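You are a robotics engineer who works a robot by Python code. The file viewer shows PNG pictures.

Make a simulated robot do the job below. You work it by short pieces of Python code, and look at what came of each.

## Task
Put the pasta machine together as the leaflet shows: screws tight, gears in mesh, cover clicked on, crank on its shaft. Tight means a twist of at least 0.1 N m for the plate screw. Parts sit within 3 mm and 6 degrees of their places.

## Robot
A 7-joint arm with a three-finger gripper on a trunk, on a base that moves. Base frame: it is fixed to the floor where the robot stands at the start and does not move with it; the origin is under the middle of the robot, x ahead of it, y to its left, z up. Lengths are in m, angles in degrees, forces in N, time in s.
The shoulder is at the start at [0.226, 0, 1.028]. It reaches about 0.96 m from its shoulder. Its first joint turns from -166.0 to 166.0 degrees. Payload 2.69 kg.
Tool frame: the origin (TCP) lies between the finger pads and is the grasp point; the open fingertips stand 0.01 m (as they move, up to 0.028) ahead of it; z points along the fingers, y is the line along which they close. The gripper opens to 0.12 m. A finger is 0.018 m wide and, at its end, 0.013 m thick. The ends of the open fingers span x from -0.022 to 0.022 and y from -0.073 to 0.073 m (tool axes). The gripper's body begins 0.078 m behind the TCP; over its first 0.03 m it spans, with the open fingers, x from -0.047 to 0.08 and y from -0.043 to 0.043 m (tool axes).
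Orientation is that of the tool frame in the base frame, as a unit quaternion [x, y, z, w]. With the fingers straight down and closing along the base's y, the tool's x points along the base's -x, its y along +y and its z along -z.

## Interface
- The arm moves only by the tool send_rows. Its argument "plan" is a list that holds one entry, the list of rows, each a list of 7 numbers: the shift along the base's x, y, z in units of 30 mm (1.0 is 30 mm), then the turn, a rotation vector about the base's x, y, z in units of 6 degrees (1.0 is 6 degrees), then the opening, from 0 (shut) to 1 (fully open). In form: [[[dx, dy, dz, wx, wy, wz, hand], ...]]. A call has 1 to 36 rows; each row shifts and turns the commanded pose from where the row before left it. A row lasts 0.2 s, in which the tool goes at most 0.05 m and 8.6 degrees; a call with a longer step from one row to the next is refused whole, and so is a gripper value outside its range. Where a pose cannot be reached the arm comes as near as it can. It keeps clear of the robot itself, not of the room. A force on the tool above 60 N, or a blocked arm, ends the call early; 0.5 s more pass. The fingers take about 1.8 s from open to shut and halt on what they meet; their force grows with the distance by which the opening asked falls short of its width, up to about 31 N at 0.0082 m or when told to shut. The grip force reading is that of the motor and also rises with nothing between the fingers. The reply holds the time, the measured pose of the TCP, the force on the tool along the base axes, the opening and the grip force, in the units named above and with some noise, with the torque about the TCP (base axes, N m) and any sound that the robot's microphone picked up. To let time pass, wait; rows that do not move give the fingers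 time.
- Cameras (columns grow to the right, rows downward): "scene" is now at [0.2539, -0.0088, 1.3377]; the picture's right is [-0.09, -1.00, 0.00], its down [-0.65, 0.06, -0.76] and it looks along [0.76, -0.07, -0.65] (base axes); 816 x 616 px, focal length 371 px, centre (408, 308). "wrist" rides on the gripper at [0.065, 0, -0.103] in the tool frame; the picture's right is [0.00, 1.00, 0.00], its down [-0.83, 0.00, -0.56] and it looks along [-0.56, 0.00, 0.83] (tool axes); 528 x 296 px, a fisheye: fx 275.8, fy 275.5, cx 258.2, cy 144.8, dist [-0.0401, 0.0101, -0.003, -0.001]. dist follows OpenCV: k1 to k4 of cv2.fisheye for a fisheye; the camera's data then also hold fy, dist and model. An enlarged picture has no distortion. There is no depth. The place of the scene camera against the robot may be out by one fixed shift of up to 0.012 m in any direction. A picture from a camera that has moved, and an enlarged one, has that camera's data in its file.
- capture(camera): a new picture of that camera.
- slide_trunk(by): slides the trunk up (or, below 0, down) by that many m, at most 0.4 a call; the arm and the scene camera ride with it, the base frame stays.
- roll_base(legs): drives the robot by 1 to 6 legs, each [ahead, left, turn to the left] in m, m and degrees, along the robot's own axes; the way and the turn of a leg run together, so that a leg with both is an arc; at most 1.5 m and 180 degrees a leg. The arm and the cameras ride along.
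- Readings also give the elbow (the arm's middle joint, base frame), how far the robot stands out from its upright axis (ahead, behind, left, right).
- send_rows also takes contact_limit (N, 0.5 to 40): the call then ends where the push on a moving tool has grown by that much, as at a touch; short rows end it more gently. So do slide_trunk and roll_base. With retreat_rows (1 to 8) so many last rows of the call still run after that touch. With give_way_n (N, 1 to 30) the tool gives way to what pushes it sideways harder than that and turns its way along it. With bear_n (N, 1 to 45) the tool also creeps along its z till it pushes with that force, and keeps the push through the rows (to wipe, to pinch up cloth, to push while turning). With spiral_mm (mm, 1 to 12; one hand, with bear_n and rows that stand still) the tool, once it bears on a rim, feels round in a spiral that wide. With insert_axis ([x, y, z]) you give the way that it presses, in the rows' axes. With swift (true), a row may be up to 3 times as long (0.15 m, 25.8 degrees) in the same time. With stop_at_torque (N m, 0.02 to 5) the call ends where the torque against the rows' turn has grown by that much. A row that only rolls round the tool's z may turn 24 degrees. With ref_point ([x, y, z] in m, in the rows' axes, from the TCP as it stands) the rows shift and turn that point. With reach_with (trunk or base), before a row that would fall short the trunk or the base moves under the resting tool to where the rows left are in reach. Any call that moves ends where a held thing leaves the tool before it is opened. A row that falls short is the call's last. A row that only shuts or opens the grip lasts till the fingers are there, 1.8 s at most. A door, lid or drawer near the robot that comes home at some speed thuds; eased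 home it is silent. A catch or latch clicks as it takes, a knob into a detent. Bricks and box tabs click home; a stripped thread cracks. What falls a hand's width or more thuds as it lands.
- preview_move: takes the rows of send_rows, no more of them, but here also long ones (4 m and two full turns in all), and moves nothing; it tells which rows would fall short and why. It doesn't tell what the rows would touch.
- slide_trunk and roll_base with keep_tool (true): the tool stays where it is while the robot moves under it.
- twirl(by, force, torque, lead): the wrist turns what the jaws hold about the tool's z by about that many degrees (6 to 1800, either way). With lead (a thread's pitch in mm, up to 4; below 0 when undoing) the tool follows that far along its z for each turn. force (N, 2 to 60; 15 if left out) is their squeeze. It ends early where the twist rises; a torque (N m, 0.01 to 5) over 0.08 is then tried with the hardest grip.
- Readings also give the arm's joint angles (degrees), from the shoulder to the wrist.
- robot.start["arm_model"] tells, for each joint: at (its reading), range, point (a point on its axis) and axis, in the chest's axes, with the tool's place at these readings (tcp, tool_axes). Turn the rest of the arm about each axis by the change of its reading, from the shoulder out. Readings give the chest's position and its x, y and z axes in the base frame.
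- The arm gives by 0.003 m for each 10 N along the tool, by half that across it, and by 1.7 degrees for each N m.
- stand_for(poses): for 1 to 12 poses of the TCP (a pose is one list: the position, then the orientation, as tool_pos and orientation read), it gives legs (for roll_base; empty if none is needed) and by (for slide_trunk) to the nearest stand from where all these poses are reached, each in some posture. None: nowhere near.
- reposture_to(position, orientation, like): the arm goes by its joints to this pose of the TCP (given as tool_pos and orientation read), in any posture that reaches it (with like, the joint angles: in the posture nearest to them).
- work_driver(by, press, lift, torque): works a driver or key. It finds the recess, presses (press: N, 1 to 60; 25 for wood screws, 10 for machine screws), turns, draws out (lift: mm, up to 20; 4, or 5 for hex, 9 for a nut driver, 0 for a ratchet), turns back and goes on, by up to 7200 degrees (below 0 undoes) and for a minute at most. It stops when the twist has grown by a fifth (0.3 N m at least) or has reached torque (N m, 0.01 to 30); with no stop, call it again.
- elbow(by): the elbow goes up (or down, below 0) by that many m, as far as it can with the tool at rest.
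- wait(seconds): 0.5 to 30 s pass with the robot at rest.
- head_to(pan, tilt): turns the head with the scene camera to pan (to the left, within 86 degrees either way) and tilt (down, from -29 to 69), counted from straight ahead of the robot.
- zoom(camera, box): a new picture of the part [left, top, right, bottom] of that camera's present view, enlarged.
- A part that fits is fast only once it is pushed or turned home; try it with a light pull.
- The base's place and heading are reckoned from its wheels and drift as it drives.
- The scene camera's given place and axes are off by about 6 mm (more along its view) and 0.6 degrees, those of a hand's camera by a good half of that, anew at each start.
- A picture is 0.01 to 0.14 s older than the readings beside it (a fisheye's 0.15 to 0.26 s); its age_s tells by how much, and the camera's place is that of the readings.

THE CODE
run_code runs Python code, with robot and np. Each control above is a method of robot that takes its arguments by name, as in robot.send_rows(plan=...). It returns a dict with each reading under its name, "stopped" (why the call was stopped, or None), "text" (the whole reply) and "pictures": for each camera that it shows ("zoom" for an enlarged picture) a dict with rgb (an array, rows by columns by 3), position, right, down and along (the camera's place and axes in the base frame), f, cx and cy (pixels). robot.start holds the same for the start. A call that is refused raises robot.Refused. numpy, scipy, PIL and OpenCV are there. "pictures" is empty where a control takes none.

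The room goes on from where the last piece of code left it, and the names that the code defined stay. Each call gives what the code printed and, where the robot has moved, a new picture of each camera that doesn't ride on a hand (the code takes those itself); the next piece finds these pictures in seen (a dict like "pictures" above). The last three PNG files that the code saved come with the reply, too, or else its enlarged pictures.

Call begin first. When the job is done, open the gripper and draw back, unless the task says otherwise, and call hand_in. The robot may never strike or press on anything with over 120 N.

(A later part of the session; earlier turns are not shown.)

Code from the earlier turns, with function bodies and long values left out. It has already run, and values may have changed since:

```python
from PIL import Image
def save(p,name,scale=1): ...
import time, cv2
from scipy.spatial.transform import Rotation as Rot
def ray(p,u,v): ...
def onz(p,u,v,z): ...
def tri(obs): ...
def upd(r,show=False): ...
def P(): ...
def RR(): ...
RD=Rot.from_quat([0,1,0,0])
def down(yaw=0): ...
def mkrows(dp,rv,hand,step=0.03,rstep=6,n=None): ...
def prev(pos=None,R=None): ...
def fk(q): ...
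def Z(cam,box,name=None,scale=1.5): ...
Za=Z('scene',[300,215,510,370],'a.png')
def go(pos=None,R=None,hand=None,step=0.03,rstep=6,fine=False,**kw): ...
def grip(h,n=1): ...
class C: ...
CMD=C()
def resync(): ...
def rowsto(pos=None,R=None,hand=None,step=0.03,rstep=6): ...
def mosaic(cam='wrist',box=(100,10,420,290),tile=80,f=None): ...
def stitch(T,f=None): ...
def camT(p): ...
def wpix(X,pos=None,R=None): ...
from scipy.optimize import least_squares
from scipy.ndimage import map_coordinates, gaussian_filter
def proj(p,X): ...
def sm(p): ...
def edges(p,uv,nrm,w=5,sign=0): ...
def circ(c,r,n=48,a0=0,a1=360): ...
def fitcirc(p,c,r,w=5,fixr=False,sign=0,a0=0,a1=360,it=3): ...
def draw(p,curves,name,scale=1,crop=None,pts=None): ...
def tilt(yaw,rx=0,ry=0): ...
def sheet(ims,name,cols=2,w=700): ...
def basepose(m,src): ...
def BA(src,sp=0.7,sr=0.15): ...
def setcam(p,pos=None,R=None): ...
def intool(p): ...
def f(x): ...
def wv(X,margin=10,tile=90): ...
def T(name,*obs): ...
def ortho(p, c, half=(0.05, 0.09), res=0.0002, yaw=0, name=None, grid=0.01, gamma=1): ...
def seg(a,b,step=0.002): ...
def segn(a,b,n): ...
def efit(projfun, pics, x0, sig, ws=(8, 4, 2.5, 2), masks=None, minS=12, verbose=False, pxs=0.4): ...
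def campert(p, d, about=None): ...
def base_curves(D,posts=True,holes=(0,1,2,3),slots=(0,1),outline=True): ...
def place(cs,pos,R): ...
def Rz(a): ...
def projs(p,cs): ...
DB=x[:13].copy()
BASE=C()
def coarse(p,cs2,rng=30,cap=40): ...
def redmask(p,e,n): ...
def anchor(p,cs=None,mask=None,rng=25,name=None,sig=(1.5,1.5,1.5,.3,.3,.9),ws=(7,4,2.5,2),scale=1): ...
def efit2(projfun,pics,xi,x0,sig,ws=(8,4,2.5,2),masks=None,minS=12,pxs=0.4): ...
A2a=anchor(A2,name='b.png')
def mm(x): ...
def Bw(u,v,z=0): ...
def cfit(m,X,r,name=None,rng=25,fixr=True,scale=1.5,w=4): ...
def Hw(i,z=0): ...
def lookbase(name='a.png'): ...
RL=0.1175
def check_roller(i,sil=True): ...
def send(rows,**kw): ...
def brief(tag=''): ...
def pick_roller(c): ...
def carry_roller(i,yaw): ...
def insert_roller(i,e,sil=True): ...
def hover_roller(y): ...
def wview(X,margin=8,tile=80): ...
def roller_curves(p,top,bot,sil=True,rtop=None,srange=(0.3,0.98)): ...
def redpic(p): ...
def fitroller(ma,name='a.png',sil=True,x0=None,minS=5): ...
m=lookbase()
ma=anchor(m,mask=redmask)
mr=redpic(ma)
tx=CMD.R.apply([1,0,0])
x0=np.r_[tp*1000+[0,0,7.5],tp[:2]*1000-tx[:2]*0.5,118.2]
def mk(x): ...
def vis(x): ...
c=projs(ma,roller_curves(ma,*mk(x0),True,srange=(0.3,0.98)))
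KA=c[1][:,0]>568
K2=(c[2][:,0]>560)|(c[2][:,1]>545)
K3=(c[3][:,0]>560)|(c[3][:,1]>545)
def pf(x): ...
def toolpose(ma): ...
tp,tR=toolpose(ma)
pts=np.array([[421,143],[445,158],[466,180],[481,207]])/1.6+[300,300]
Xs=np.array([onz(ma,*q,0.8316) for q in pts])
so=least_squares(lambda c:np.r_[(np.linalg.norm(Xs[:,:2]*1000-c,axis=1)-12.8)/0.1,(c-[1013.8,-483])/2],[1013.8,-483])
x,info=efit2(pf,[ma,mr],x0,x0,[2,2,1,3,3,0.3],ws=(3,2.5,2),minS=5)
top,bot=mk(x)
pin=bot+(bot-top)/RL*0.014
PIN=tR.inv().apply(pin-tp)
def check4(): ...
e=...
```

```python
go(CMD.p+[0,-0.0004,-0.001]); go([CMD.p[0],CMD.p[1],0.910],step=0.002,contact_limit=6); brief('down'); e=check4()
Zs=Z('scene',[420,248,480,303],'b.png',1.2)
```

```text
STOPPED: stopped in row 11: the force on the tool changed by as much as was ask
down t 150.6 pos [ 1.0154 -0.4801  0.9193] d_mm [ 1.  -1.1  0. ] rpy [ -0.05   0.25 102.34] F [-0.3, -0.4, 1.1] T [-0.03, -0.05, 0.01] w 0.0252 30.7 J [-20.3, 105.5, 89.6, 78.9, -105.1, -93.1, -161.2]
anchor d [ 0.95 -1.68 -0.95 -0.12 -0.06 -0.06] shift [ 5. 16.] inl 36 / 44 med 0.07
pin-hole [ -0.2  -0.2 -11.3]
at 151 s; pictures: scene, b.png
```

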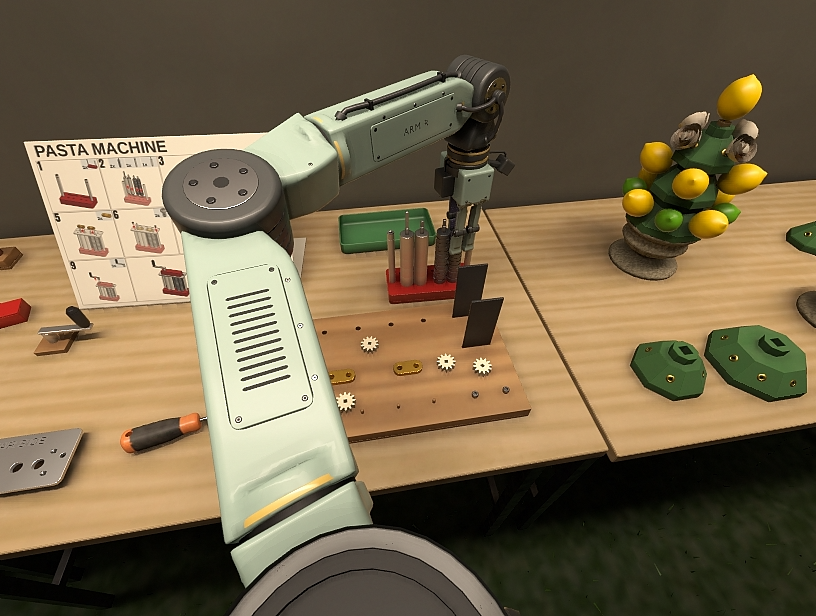

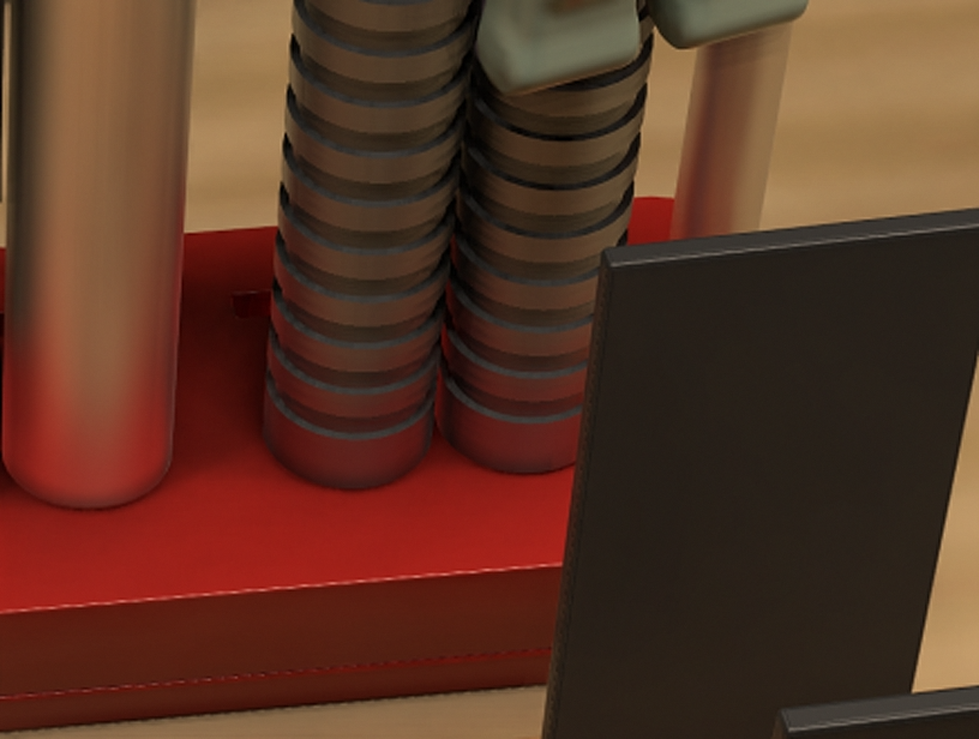

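```python
grip(0.32); go(CMD.p+[0,0,0.10],step=0.015)
go([0.96,-0.48,1.03],down(15),hand=0.25); go([0.918,-0.481,1.02],down(-90)); go([0.918,-0.481,0.975],step=0.015); brief()
m=wv([[0.918,-0.45,0.922],[0.918,-0.51,0.922],[0.918,-0.45,0.80]],tile=90,margin=15); save(m,'a.png',1.3); SC=m
Zs=Z('scene',[375,195,500,310],'b.png',1.3)
```

```text
NOTE: ['mean force: [-0.15, -0.16, -0.38]']
 t 161.4 pos [ 0.9196 -0.485   0.9727] d_mm [ 1.6 -4.  -2.3] rpy [  0.08  -0.24 -89.84] F [0.2, 0.4, -0.6] T [-0.02, 0.0, 0.0] w 0.0302 0.1 J [-26.0, 104.5, 75.7, 96.5, -106.3, -101.9, 16.3]
at 161 s; pictures: scene, a.png, b.png
```

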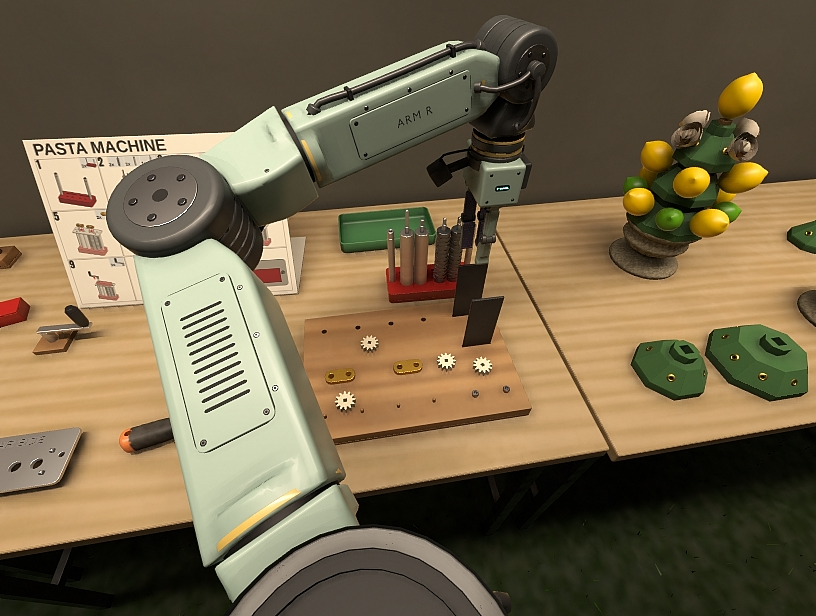

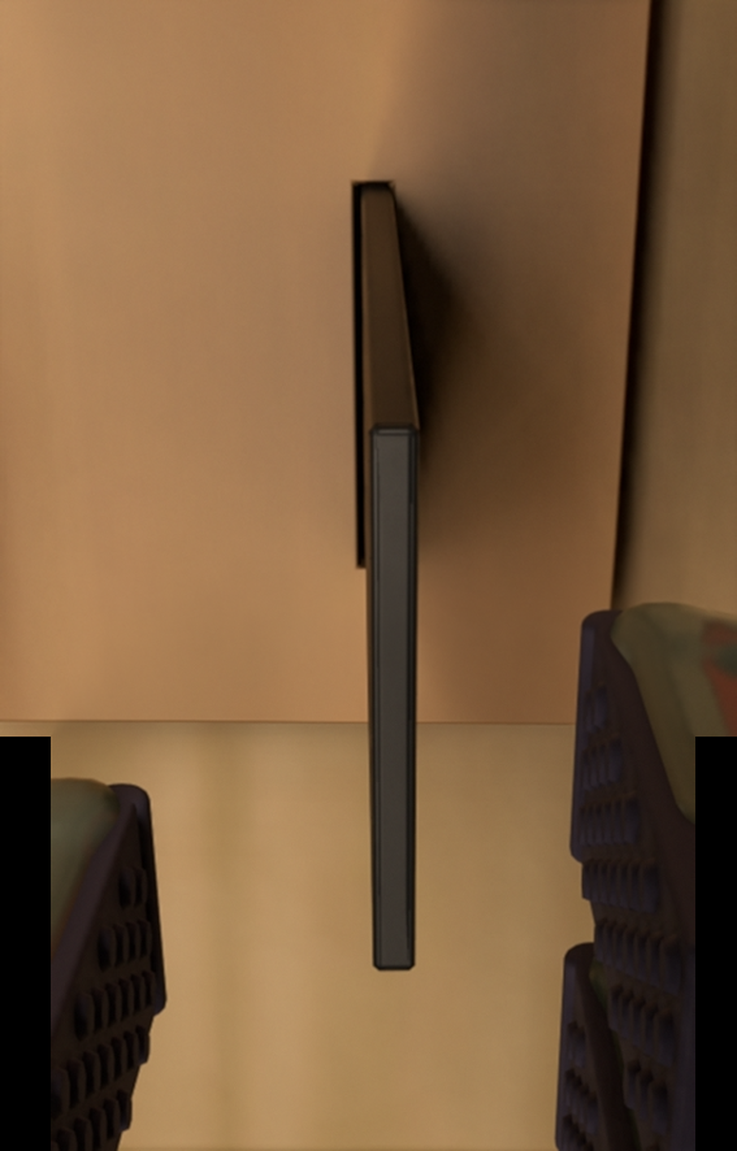

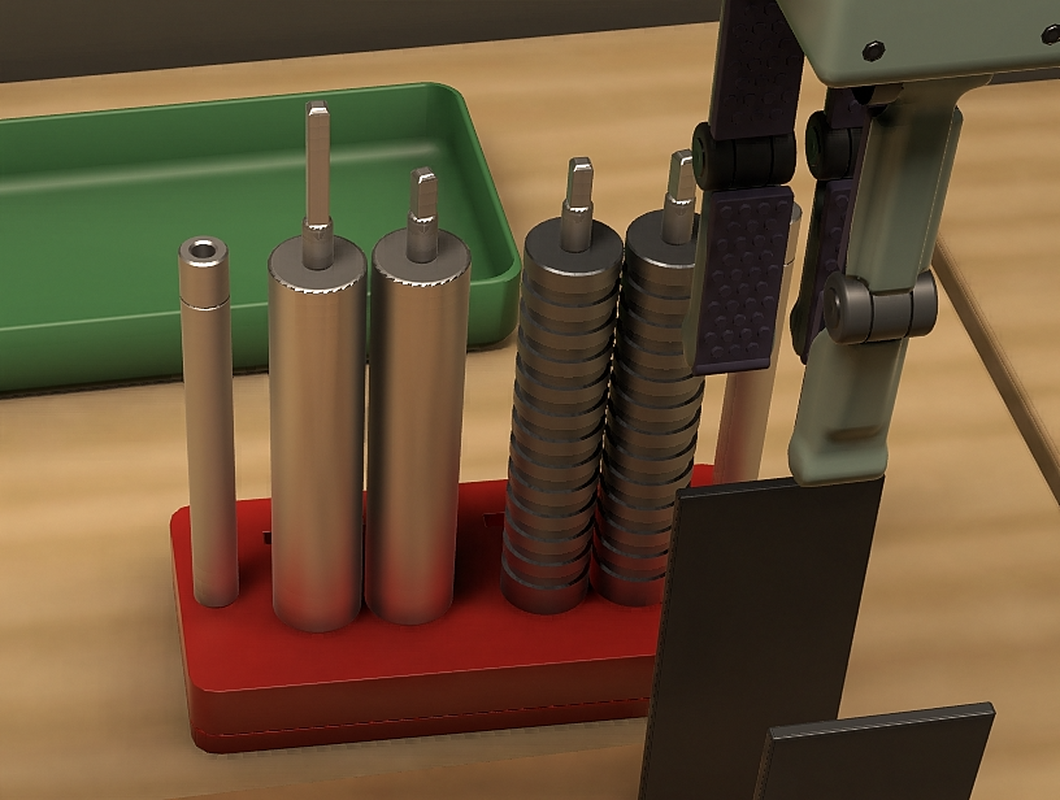

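```python
m=SC
for nm,uv,z in [('top near',[(371,428),(419,428)],0.922),('top far',[(373,969),(415,969)],0.922),('slot near',[(351,181),(394,181)],0.803),('slot far',[(357,568)],0.803),('body at slot',[(361,186),(394,186)],0.803),('tray edge',[(0,720),(560,723)],0.803)]:
    print(nm,[mm(onz(m,u/1.3,v/1.3,z)) for u,v in uv])
```

```text
top near [array([ 918.4, -453.5,  922. ]), array([ 922.1, -453.5,  922. ])]
top far [array([ 917.9, -501.6,  922. ]), array([ 921.8, -501.6,  922. ])]
slot near [array([ 913.3, -452.8,  803. ]), array([ 918.8, -452.8,  803. ])]
slot far [array([ 913.1, -503.6,  803. ])]
body at slot [array([ 914.5, -453.4,  803. ]), array([ 918.8, -453.3,  803. ])]
tray edge [array([ 858.7, -527. ,  803. ]), array([ 943.5, -527.3,  803. ])]
at 161 s; pictures: none, as the robot has not moved
```

```python
go([0.9162,-0.478,0.935],step=0.008,contact_limit=4); brief()
m=wv([[0.918,-0.45,0.922],[0.918,-0.51,0.922],[0.918,-0.45,0.80]],tile=90,margin=15); save(m,'a.png',1.0); SC2=m
def lineprof(m,y,z,x0,x1,n=400):
    xs=np.linspace(x0,x1,n); uv=proj(m,np.c_[xs,np.full(n,y),np.full(n,z)]); g=sm(m)
    return xs,np.stack([map_coordinates(g[...,c],[uv[:,1]-.5,uv[:,0]-.5],order=1) for c in range(3)],-1)
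xs,v=lineprof(m,-0.456,0.803,0.905,0.93); dk=xs[v[:,0]<95]; print('slot front edge',mm(dk.min()))
xs,v=lineprof(m,-0.48,0.922,0.908,0.926); dk=xs[v[:,0]<95]; print('top',mm(dk.min()),mm(dk.max()))
```

```text
t 163.5 pos [ 0.918  -0.4829  0.9327] d_mm [ 1.8 -4.9 -2.3] rpy [  0.08  -0.08 -89.84] F [-0.4, -0.3, 0.1] T [-0.01, -0.02, 0.01] w 0.0302 0.0 J [-27.2, 101.1, 78.7, 100.0, -103.0, -98.8, 15.3]
slot front edge 912.3
top 917.1 921.1
at 163 s; pictures: scene, a.png
```

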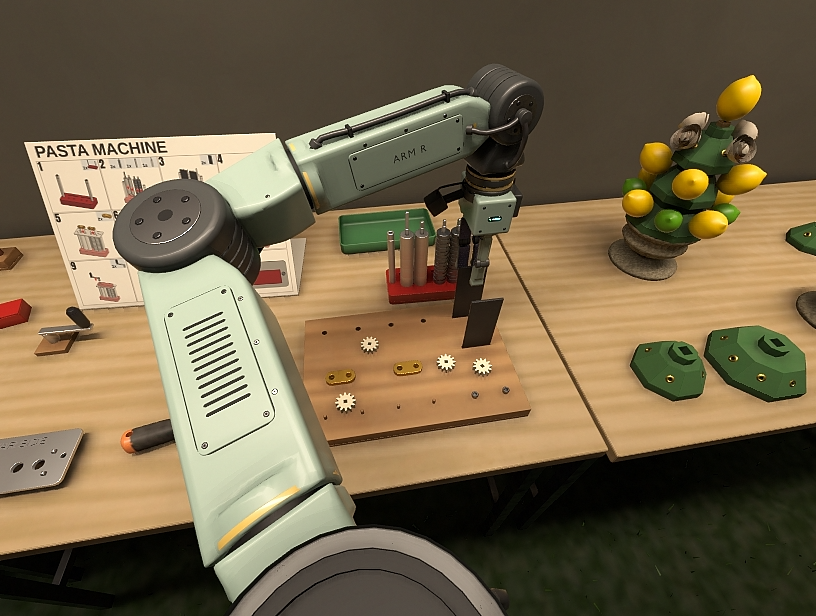

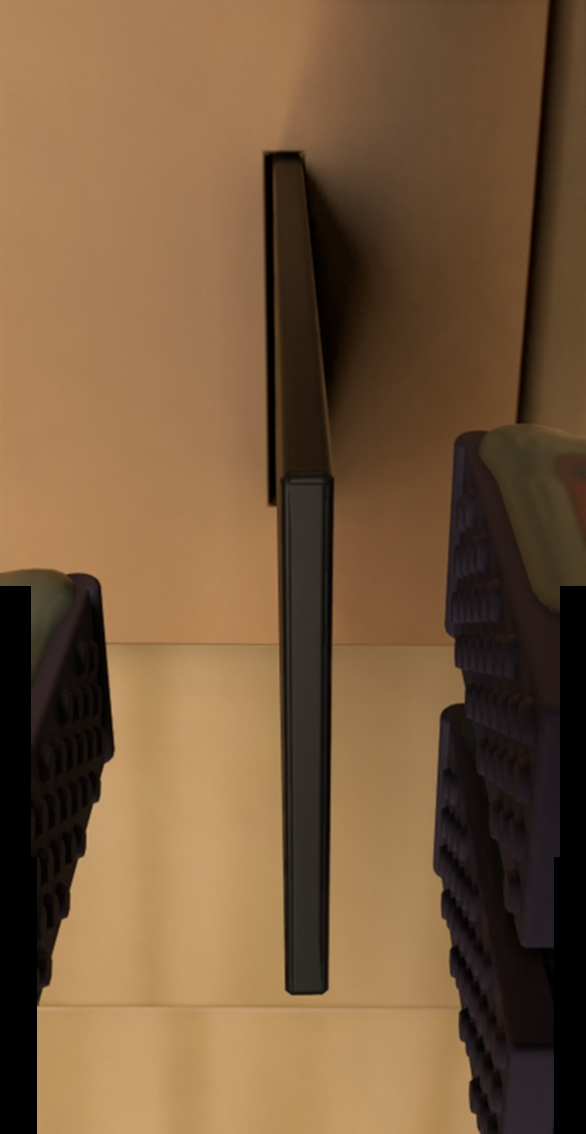

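```python
for nm,uv,z in [('top near',[(281,476),(333,476)],0.922),('top far',[(285,993),(328,993)],0.922)]:
    print(nm,[mm(onz(m,u,v,z)) for u,v in uv])
go(CMD.p+[-0.001,0,0]); grip(0.13); grip(0.07); grip(0.0); upd(robot.wait(seconds=0.6)); brief('gripped')
go(CMD.p+[0,0,0.045],step=0.004); upd(robot.wait(seconds=0.6)); brief('lifted')
m=wv([CMD.p+[0,0.025,-0.01],CMD.p+[0,-0.025,-0.01],CMD.p+[0,0.025,-0.16]],tile=90,margin=15); save(m,'a.png',1.3); SC3=m
Zs=Z('scene',[430,240,520,330],'b.png',1.2)
```

```text
top near [array([ 917.3, -454.3,  922. ]), array([ 921.2, -454.3,  922. ])]
top far [array([ 917., -504.,  922.]), array([ 921., -504.,  922.])]
  NOTE: ['mean force: [-0.1, 0.52, -0.12]']
  NOTE: ['mean force: [0.01, 0.1, -0.23]']
  NOTE: ['mean force: [-0.05, 0.1, 0.09]']
gripped t 166.6 pos [ 0.9156 -0.4826  0.9337] d_mm [ 0.4 -4.6 -1.3] rpy [  0.08  -0.24 -89.84] F [0.4, 0.5, -0.4] T [0.01, -0.01, -0.02] w 0.004 29.2 J [-27.2, 101.0, 78.6, 100.3, -103.0, -98.7, 15.0]
lifted t 169.9 pos [ 0.9166 -0.4794  0.9789] d_mm [ 1.4 -1.4 -1.1] rpy [  0.08  -0.24 -89.84] F [0.2, -0.7, -0.4] T [0.02, 0.0, 0.0] w 0.004 29.4 J [-26.5, 103.7, 74.7, 97.0, -105.8, -102.8, 16.0]
at 170 s; pictures: scene, a.png, b.png
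```

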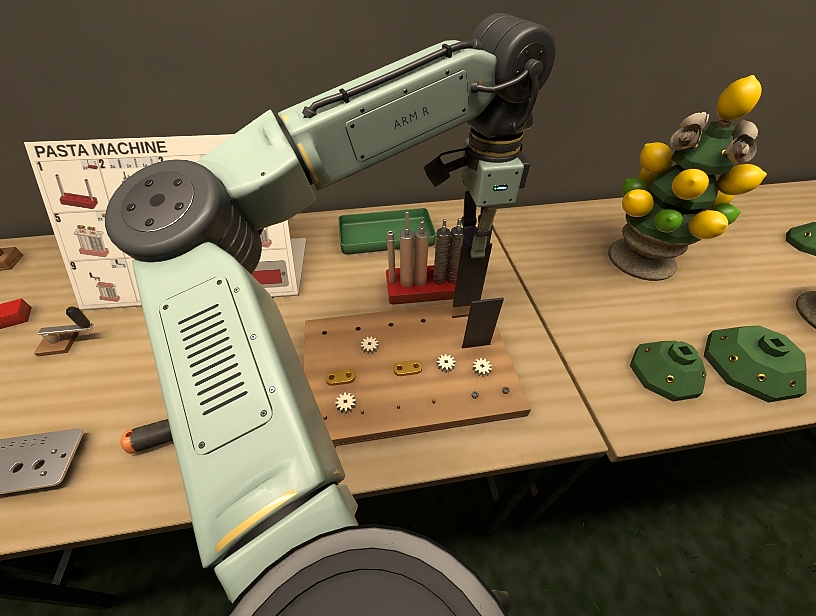

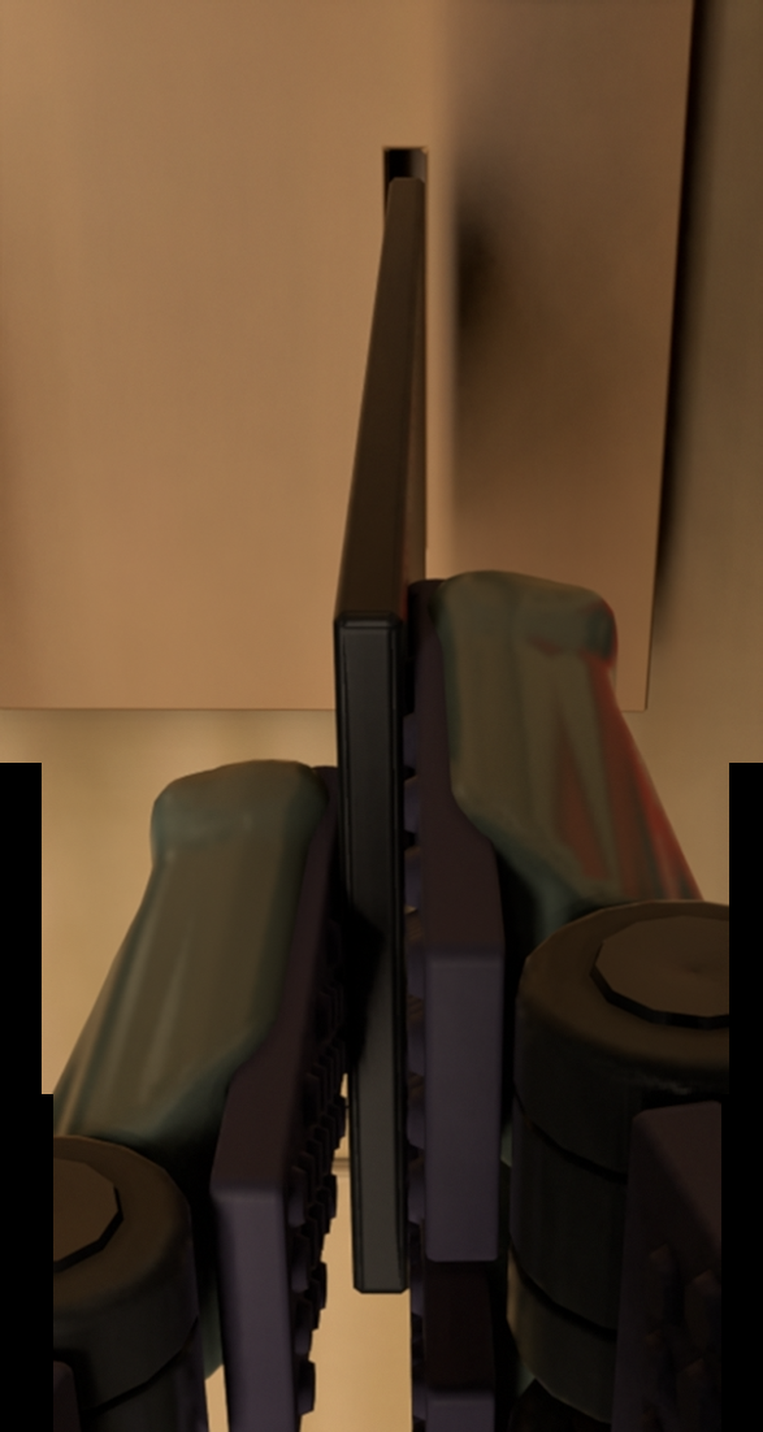

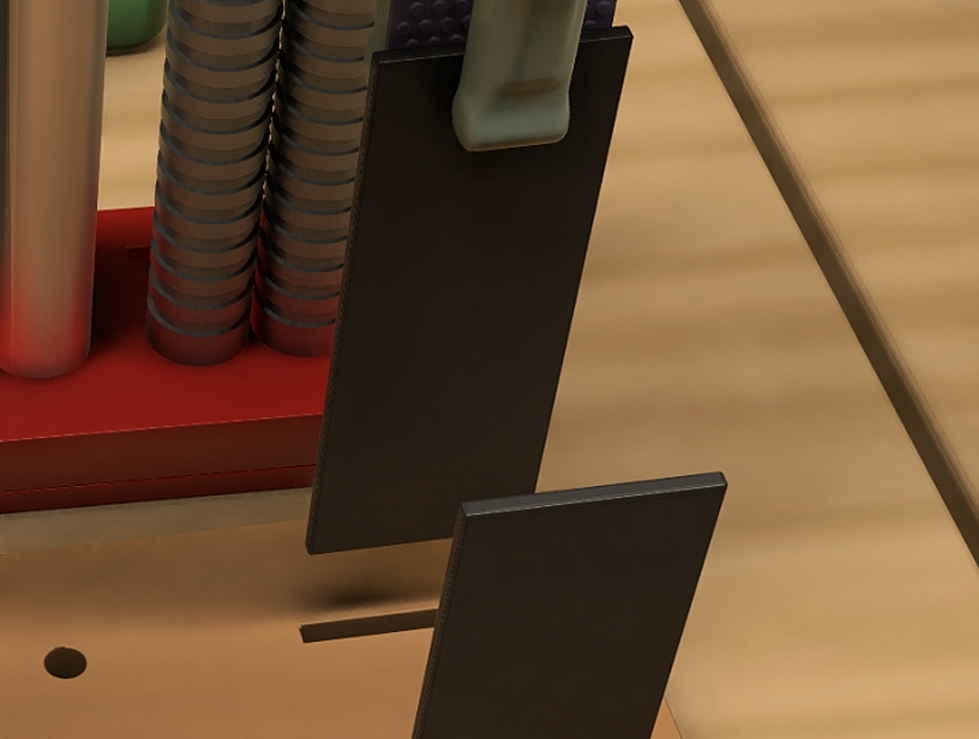

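```python
pts=[(Bw(0,-75,120.75),(1007,78)),(Bw(0,75,120.75),(528,112)),(Hw(3),(887,384)),(Hw(2),(811,390)),(Hw(0),(623,406)),
(np.array([0.9176,-0.4013,0.9235]),(733,342)),(np.array([0.9176,-0.3413,0.9235]),(517,366)),(np.array([0.9176,-0.2813,0.9235]),(295,390)),(np.array([0.8724,-0.2986,0.8137]),(406,760)),(np.array([0.9146,-0.5071,0.802]),(1054,592)) ][:9]
def scpert(p,d): return campert(p,d,about=np.array(p['position']))
so=least_squares(lambda d:np.r_[np.concatenate([proj(scpert(Za,d),X)[0]-np.array(uv)/1.5 for X,uv in pts])/1.0,d[:3]/8,d[3:]/0.6],np.zeros(6)); SD=so.x; print(SD,so.fun.round(1))
def ZS(box,name=None,scale=1.2): return scpert(Z('scene',box,name,scale),SD)
q=scpert(Zs,SD)
def onx(p,u,v,x): o,d=ray(p,u,v); return o+d*(x-o[0])/d[0]
print('slot',mm(onz(q,303/1.2,642/1.2,0.803)))
xx=onz(q,303/1.2,642/1.2,0.803)[0]+0.0007
for uv in [(376,64),(310,554),(632,37)]: print(mm(onx(q,uv[0]/1.2,uv[1]/1.2,xx)))
t=intool(SC3)
def onzt(p,u,v,z): return onz(p,u,v,z)
for z in (0.011,0.012,0.013,0.014): print(z,[mm(onz(t,u/1.3,v/1.3,z)) for u,v in [(335,620),(404,620),(353,1293),(407,1293)]])
for z in (0.135,0.14,0.145,0.15): print(z,[mm(onz(t,u/1.3,v/1.3,z)) for u,v in [(390,178),(424,178)]])
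```

```text
[ 5.4027 -4.9121  2.4217 -0.1365 -0.0062  0.3835] [-0.  -0.4 -0.5 -0.2 -0.1  0.2  0.   0.4  0.1  0.1  0.1  0.1 -0.1 -0.   0.5  0.2 -0.1 -0.3  0.7 -0.6  0.3 -0.2 -0.   0.6]
slot [ 914.4 -455.5  803. ]
[ 915.1 -454.2  968.2]
[ 915.1 -454.5  832.1]
[ 915.1 -503.6  968.3]
0.011 [array([24.9, -1.9, 11. ]), array([24.9,  2. , 11. ]), array([-24.1,  -2.1,  11. ]), array([-24.1,   1.7,  11. ])]
0.012 [array([24.5, -2. , 12. ]), array([24.6,  1.9, 12. ]), array([-24.9,  -2.1,  12. ]), array([-24.9,   1.7,  12. ])]
0.013 [array([24.2, -2. , 13. ]), array([24.2,  1.9, 13. ]), array([-25.7,  -2.2,  13. ]), array([-25.7,   1.7,  13. ])]
0.014 [array([23.8, -2.1, 14. ]), array([23.8,  1.9, 14. ]), array([-26.6,  -2.2,  14. ]), array([-26.6,   1.6,  14. ])]
0.135 [array([ 27.3,  -1.5, 135. ]), array([ 27.3,   2.1, 135. ])]
0.14 [array([ 26.4,  -1.6, 140. ]), array([ 26.4,   2.1, 140. ])]
0.145 [array([ 25.6,  -1.8, 145. ]), array([ 25.6,   2. , 145. ])]
0.15 [array([ 24.8,  -1.9, 150. ]), array([ 24.8,   2. , 150. ])]
at 170 s; pictures: none, as the robot has not moved
```

```python
SB=np.array([0.0,0.00005,0.149])
def Sw(s,z=0): return Bw(21.8,33.0*s,z)
tg=Sw(-1)
go([0.93,-0.565,0.99],step=0.015); go([1.05,-0.565,0.99],down(-92.38),step=0.015); go([tg[0]+0.005,tg[1],0.99],step=0.012,contact_limit=4); go([tg[0],tg[1],0.966],step=0.006,contact_limit=3); brief()
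def check_scr(s,name='a.png'):
    m=setcam(stitch(mosaic('wrist',(170,0,350,90),90))); ma=anchor(m,mask=redmask); tp,tR=toolpose(ma)
    b=tp+tR.apply(SB); e=Rz(-BASE.yaw).apply(b-Sw(s)); yaw=(tR*RD.inv()).as_euler('xyz',degrees=True)
    print('scraper-slot (u,v,z)',mm(e),'rpy',yaw.round(2),'yaw err',round(yaw[2]+90-BASE.yaw,2))
    cs=place(base_curves(DB),BASE.p,Rz(BASE.yaw))+[tp+tR.apply(segn(SB+[0.025,-0.002,0],SB+[0.025,0.002,0],4))]
    draw(ma,cs,name,1.2); return b-Sw(s),yaw[2]+90-BASE.yaw
e,ye=check_scr(-1)
```

```text
t 179.3 pos [ 1.046  -0.4705  0.966 ] d_mm [ 1.2 -3.  -0. ] rpy [ -0.     0.16 -92.51] F [0.1, 0.3, -0.8] T [-0.01, 0.0, -0.01] w 0.004 28.1 J [-16.4, 103.7, 82.2, 67.3, -99.8, -102.4, 39.9]
anchor d [ 1.5  -1.02  0.88 -0.1  -0.17 -0.18] shift [-11.  -8.] inl 36 / 40 med 0.12
scraper-slot (u,v,z) [ 2.  -1.2 13. ] rpy [  0.17  -0.09 -92.56] yaw err -0.18
at 179 s; pictures: scene, a.png
```

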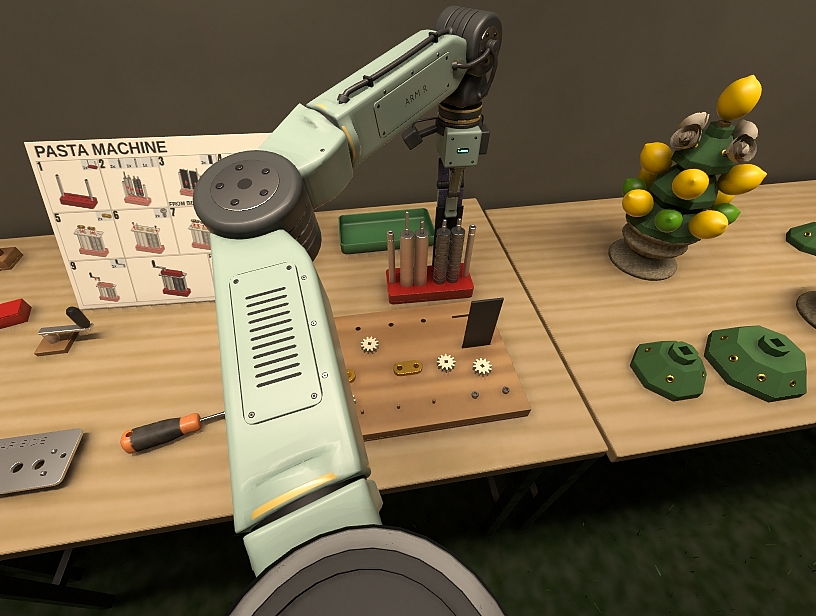

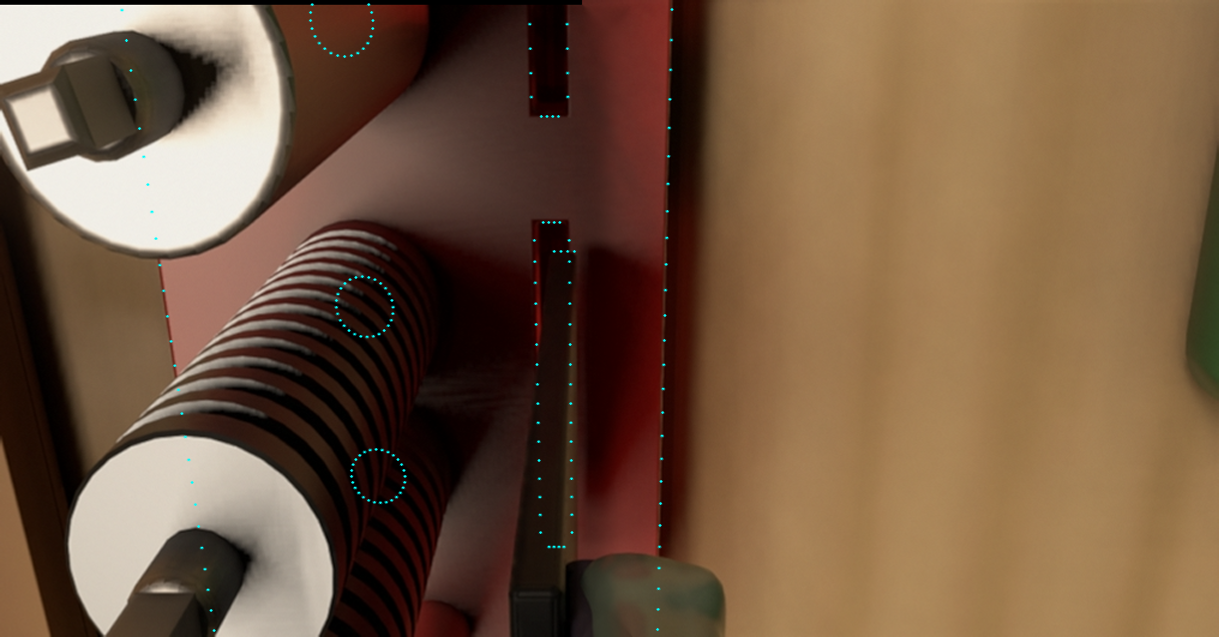

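```python
go(CMD.p+[-e[0],-e[1],-0.0095],step=0.003,contact_limit=3); e,ye=check_scr(-1)
def closeup(X,name,tile=46,gamma=0.5,scale=1.6):
    m=wv(X,margin=1,tile=tile); im=np.clip(255*(m['rgb']/255.)**gamma,0,255).astype('uint8'); Image.fromarray(cv2.resize(im,None,fx=scale,fy=scale,interpolation=cv2.INTER_CUBIC)).save(name); return m
m=closeup(Bw(21.8,-10,0),'b.png')
```

```text
anchor d [ 1.22 -1.01 -0.18 -0.11 -0.13 -0.12] shift [-9. -9.] inl 32 / 36 med 0.12
scraper-slot (u,v,z) [-0.4 -0.   2.5] rpy [  0.13  -0.1  -92.5 ] yaw err -0.13
at 180 s; pictures: scene, a.png, b.png
```

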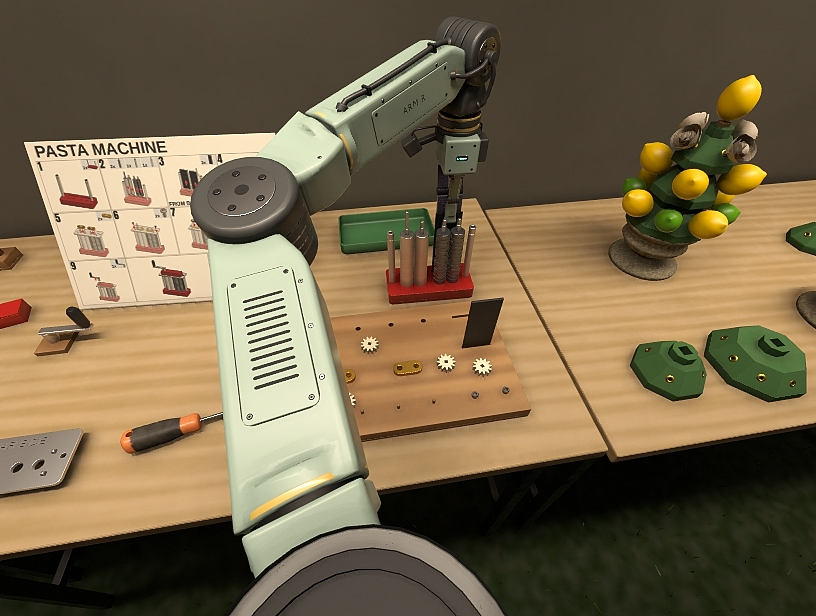

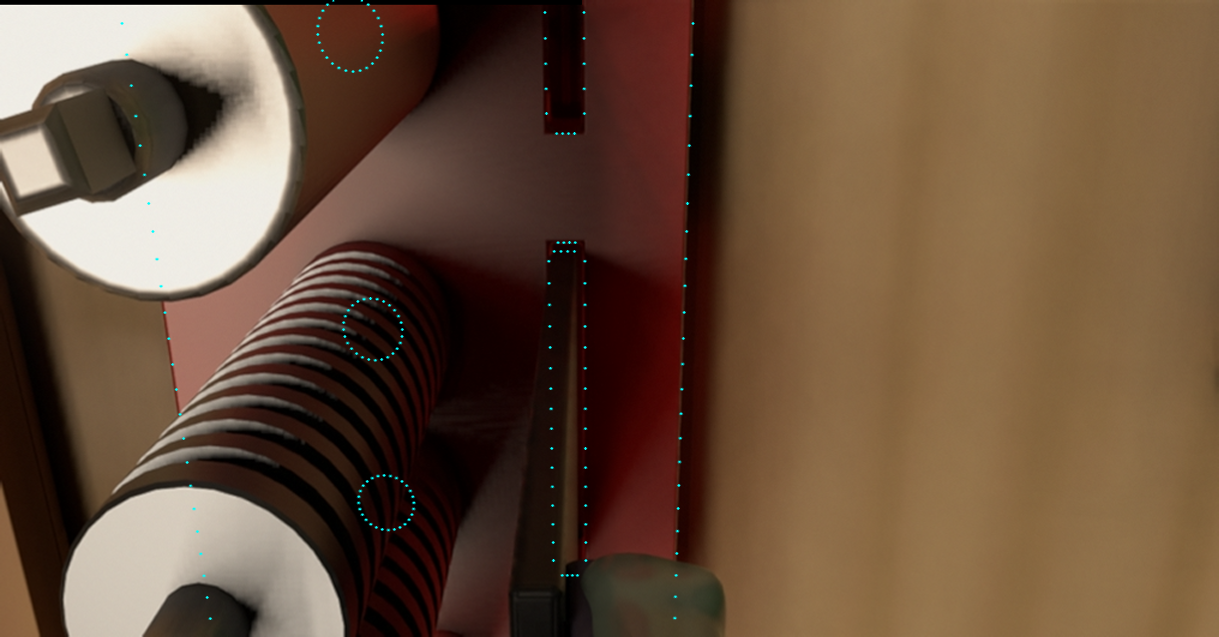

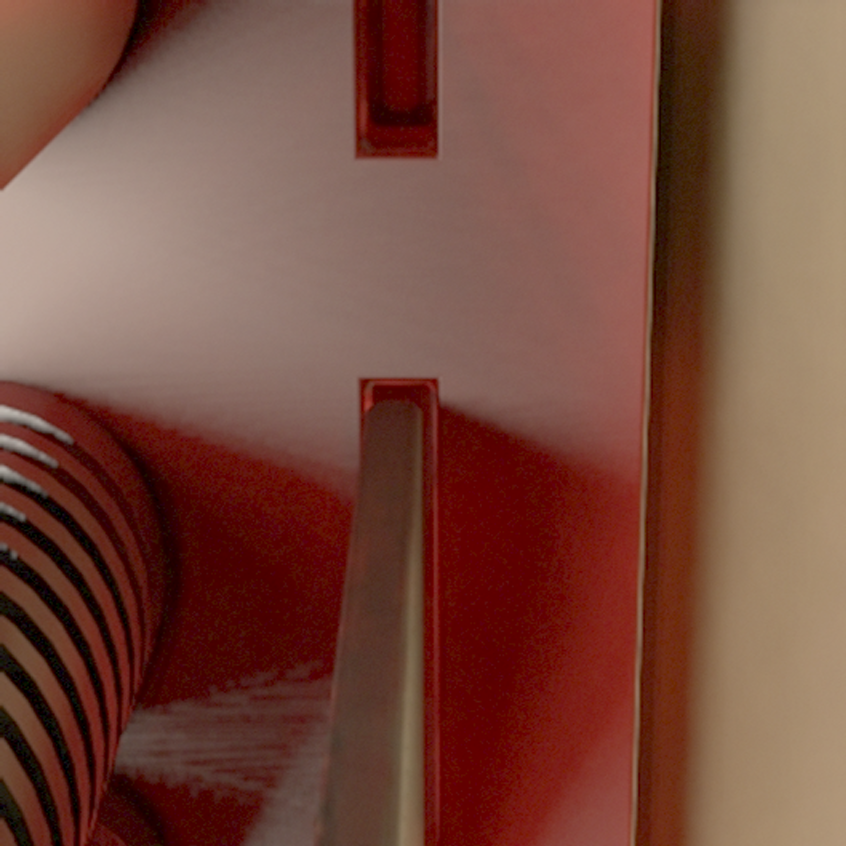

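```python
go(CMD.p+[0.0003,0,-0.001]); z0=CMD.p[2]
go([CMD.p[0],CMD.p[1],0.933],step=0.002,contact_limit=4); brief('down'); e,ye=check_scr(-1)
Zs=ZS([410,195,490,270],'b.png')
```

```text
STOPPED: stopped in row 12: the force on the tool changed by as much as was ask
down t 184.1 pos [ 1.0433 -0.4713  0.9354] d_mm [ 0.2 -5.1  0. ] rpy [  0.08   0.08 -92.51] F [1.0, 0.0, 1.1] T [0.0, -0.03, 0.01] w 0.004 28.8 J [-17.7, 100.8, 82.6, 70.6, -97.8, -100.4, 38.5]
anchor d [ 0.91 -1.   -0.24 -0.11 -0.07 -0.16] shift [-8. -9.] inl 31 / 35 med 0.11
scraper-slot (u,v,z) [ -0.5  -0.  -18.7] rpy [  0.07  -0.1  -92.54] yaw err -0.17
at 184 s; pictures: scene, a.png, b.png
```

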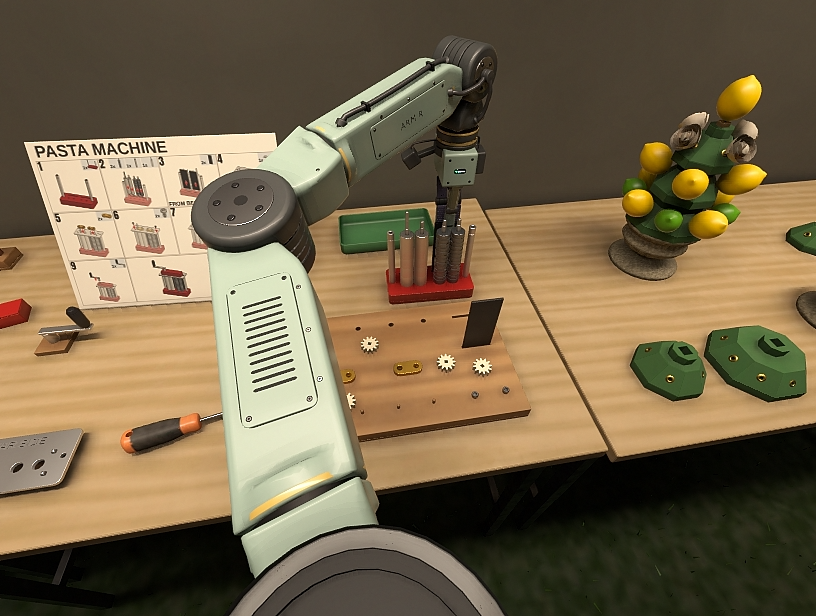

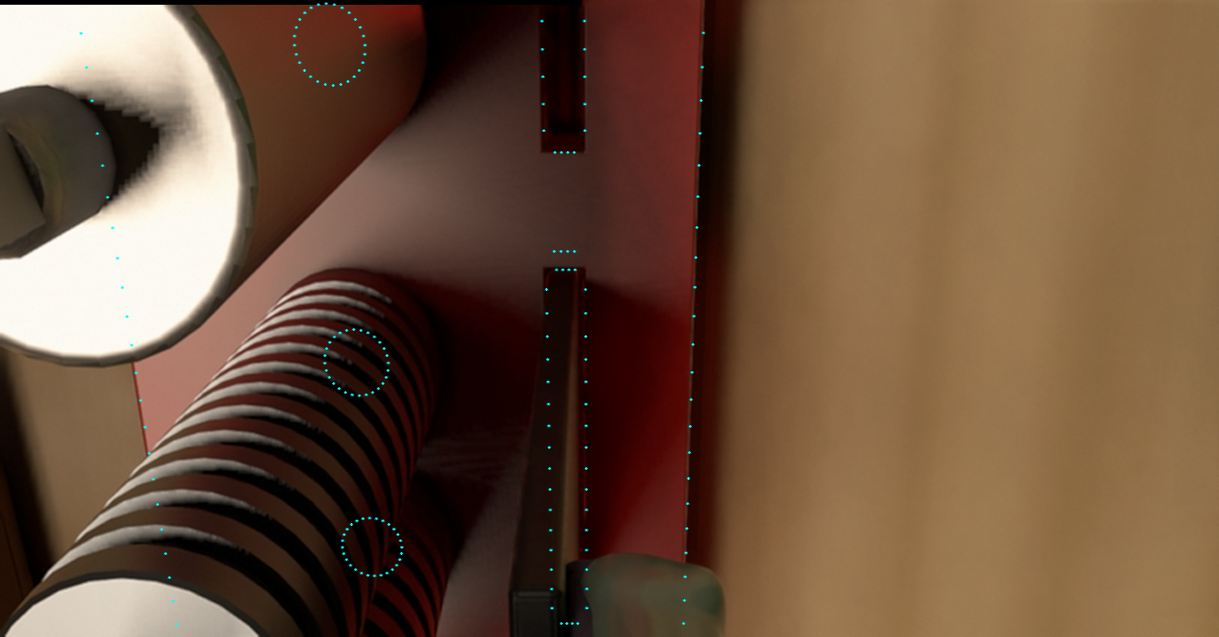

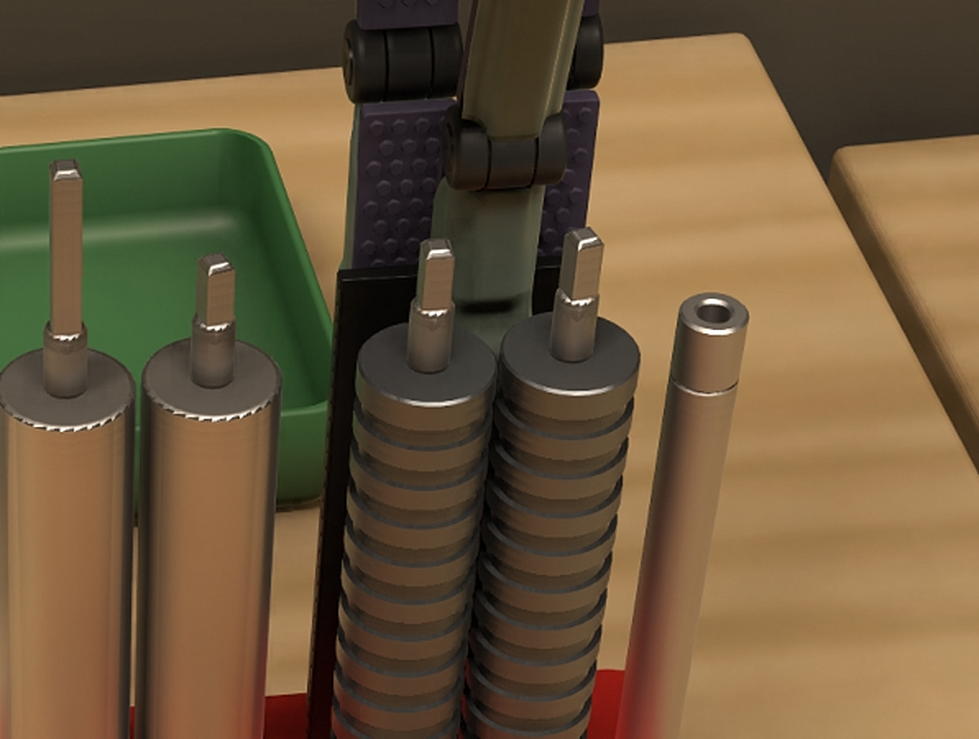

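```python
grip(0.07); upd(robot.wait(seconds=0.5)); brief(); go(CMD.p+[0,0,0.025],step=0.004); go(CMD.p+[0,0,0.06],step=0.015); brief()
a=onz(A2a,262,107,0.803); b=onz(A2a,437,107,0.803); print(mm(a),mm(b)); sc=(a+b)/2+[0.0027,0,0]
go([sc[0],sc[1],1.02],down(-90),hand=0.25); go([sc[0],sc[1],0.975],step=0.015); brief()
m=wv([[sc[0],-0.45,0.922],[sc[0],-0.51,0.922],[sc[0],-0.45,0.80]],tile=90,margin=15); save(m,'a.png',1.3); SC=m
```

```text
NOTE: ['mean force: [0.43, 0.14, -0.09]']
 t 185.2 pos [ 1.0433 -0.4713  0.9354] d_mm [ 0.2 -5.1  0. ] rpy [  0.08   0.08 -92.51] F [-0.6, -0.9, -0.2] T [-0.01, 0.02, -0.01] w 0.0081 0.1 J [-17.7, 100.8, 82.6, 70.6, -97.8, -100.4, 38.5]
 t 188.2 pos [ 1.0443 -0.4688  1.0207] d_mm [ 1.2 -2.6  0.3] rpy [ -0.08   0.08 -92.59] F [-0.3, -0.2, 0.5] T [0.0, 0.01, 0.0] w 0.0081 0.1 J [-14.2, 107.5, 79.2, 61.8, -100.8, -107.4, 42.0]
[ 844.2 -506.5  803. ] [ 844.1 -455.5  803. ]
 t 191.0 pos [ 0.8484 -0.4855  0.974 ] d_mm [ 1.6 -4.5 -1. ] rpy [ -0.24   0.24 -90.16] F [0.4, 0.4, 0.5] T [0.01, 0.01, 0.01] w 0.03 0.0 J [-29.0, 104.9, 72.9, 109.1, -110.1, -100.9, 6.2]
at 191 s; pictures: scene, a.png
```

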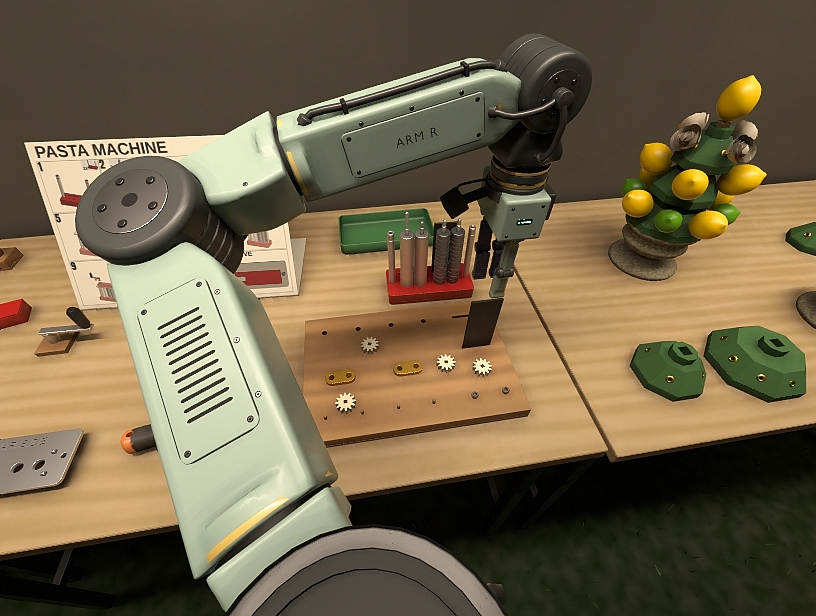

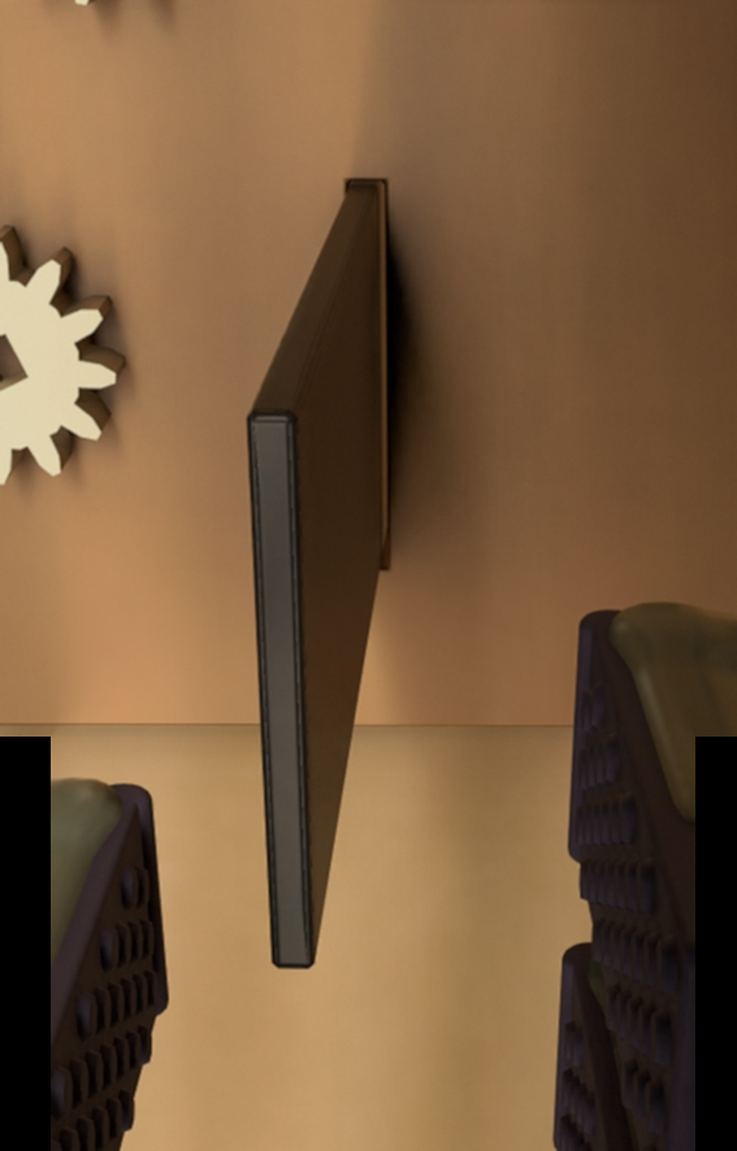

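```python
m=SC
a=[onz(m,u/1.3,v/1.3,0.803) for u,v in [(345,179),(388,179),(390,570)]]; print([mm(x) for x in a])
print([mm(onz(m,u/1.3,v/1.3,0.922)) for u,v in [(248,414),(297,414),(272,967),(315,967)]])
sx=(a[0][0]+a[1][0])/2; sy=(a[1][1]+a[2][1])/2
go([sx-0.0005,sy-0.0003,0.935],step=0.008,contact_limit=4); brief()
m=wv([[sx,-0.45,0.922],[sx,-0.51,0.922],[sx,-0.45,0.80]],tile=90,margin=15); save(m,'a.png',1.0); SC2=m
xs,v=lineprof(m,-0.456,0.803,sx-0.002,sx+0.01); dk=xs[v[:,0]<95]; print('slot back edge',mm(dk.max()), 'cmd',mm(CMD.p))
```

```text
[array([ 841.3, -452.5,  803. ]), array([ 846.9, -452.5,  803. ]), array([ 846.7, -503.8,  803. ])]
[array([ 837.8, -452.4,  922. ]), array([ 841.5, -452.4,  922. ]), array([ 837.5, -501.4,  922. ]), array([ 841.4, -501.4,  922. ])]
 t 193.0 pos [ 0.8449 -0.4838  0.9344] d_mm [ 1.3 -5.3 -0.6] rpy [ -0.08   0.24 -90.16] F [0.0, -0.5, -0.8] T [0.01, 0.01, -0.01] w 0.03 0.0 J [-30.1, 102.3, 76.3, 112.8, -106.9, -97.7, 5.2]
slot back edge 851.3 cmd [ 843.6 -478.5  935. ]
at 193 s; pictures: scene, a.png
```

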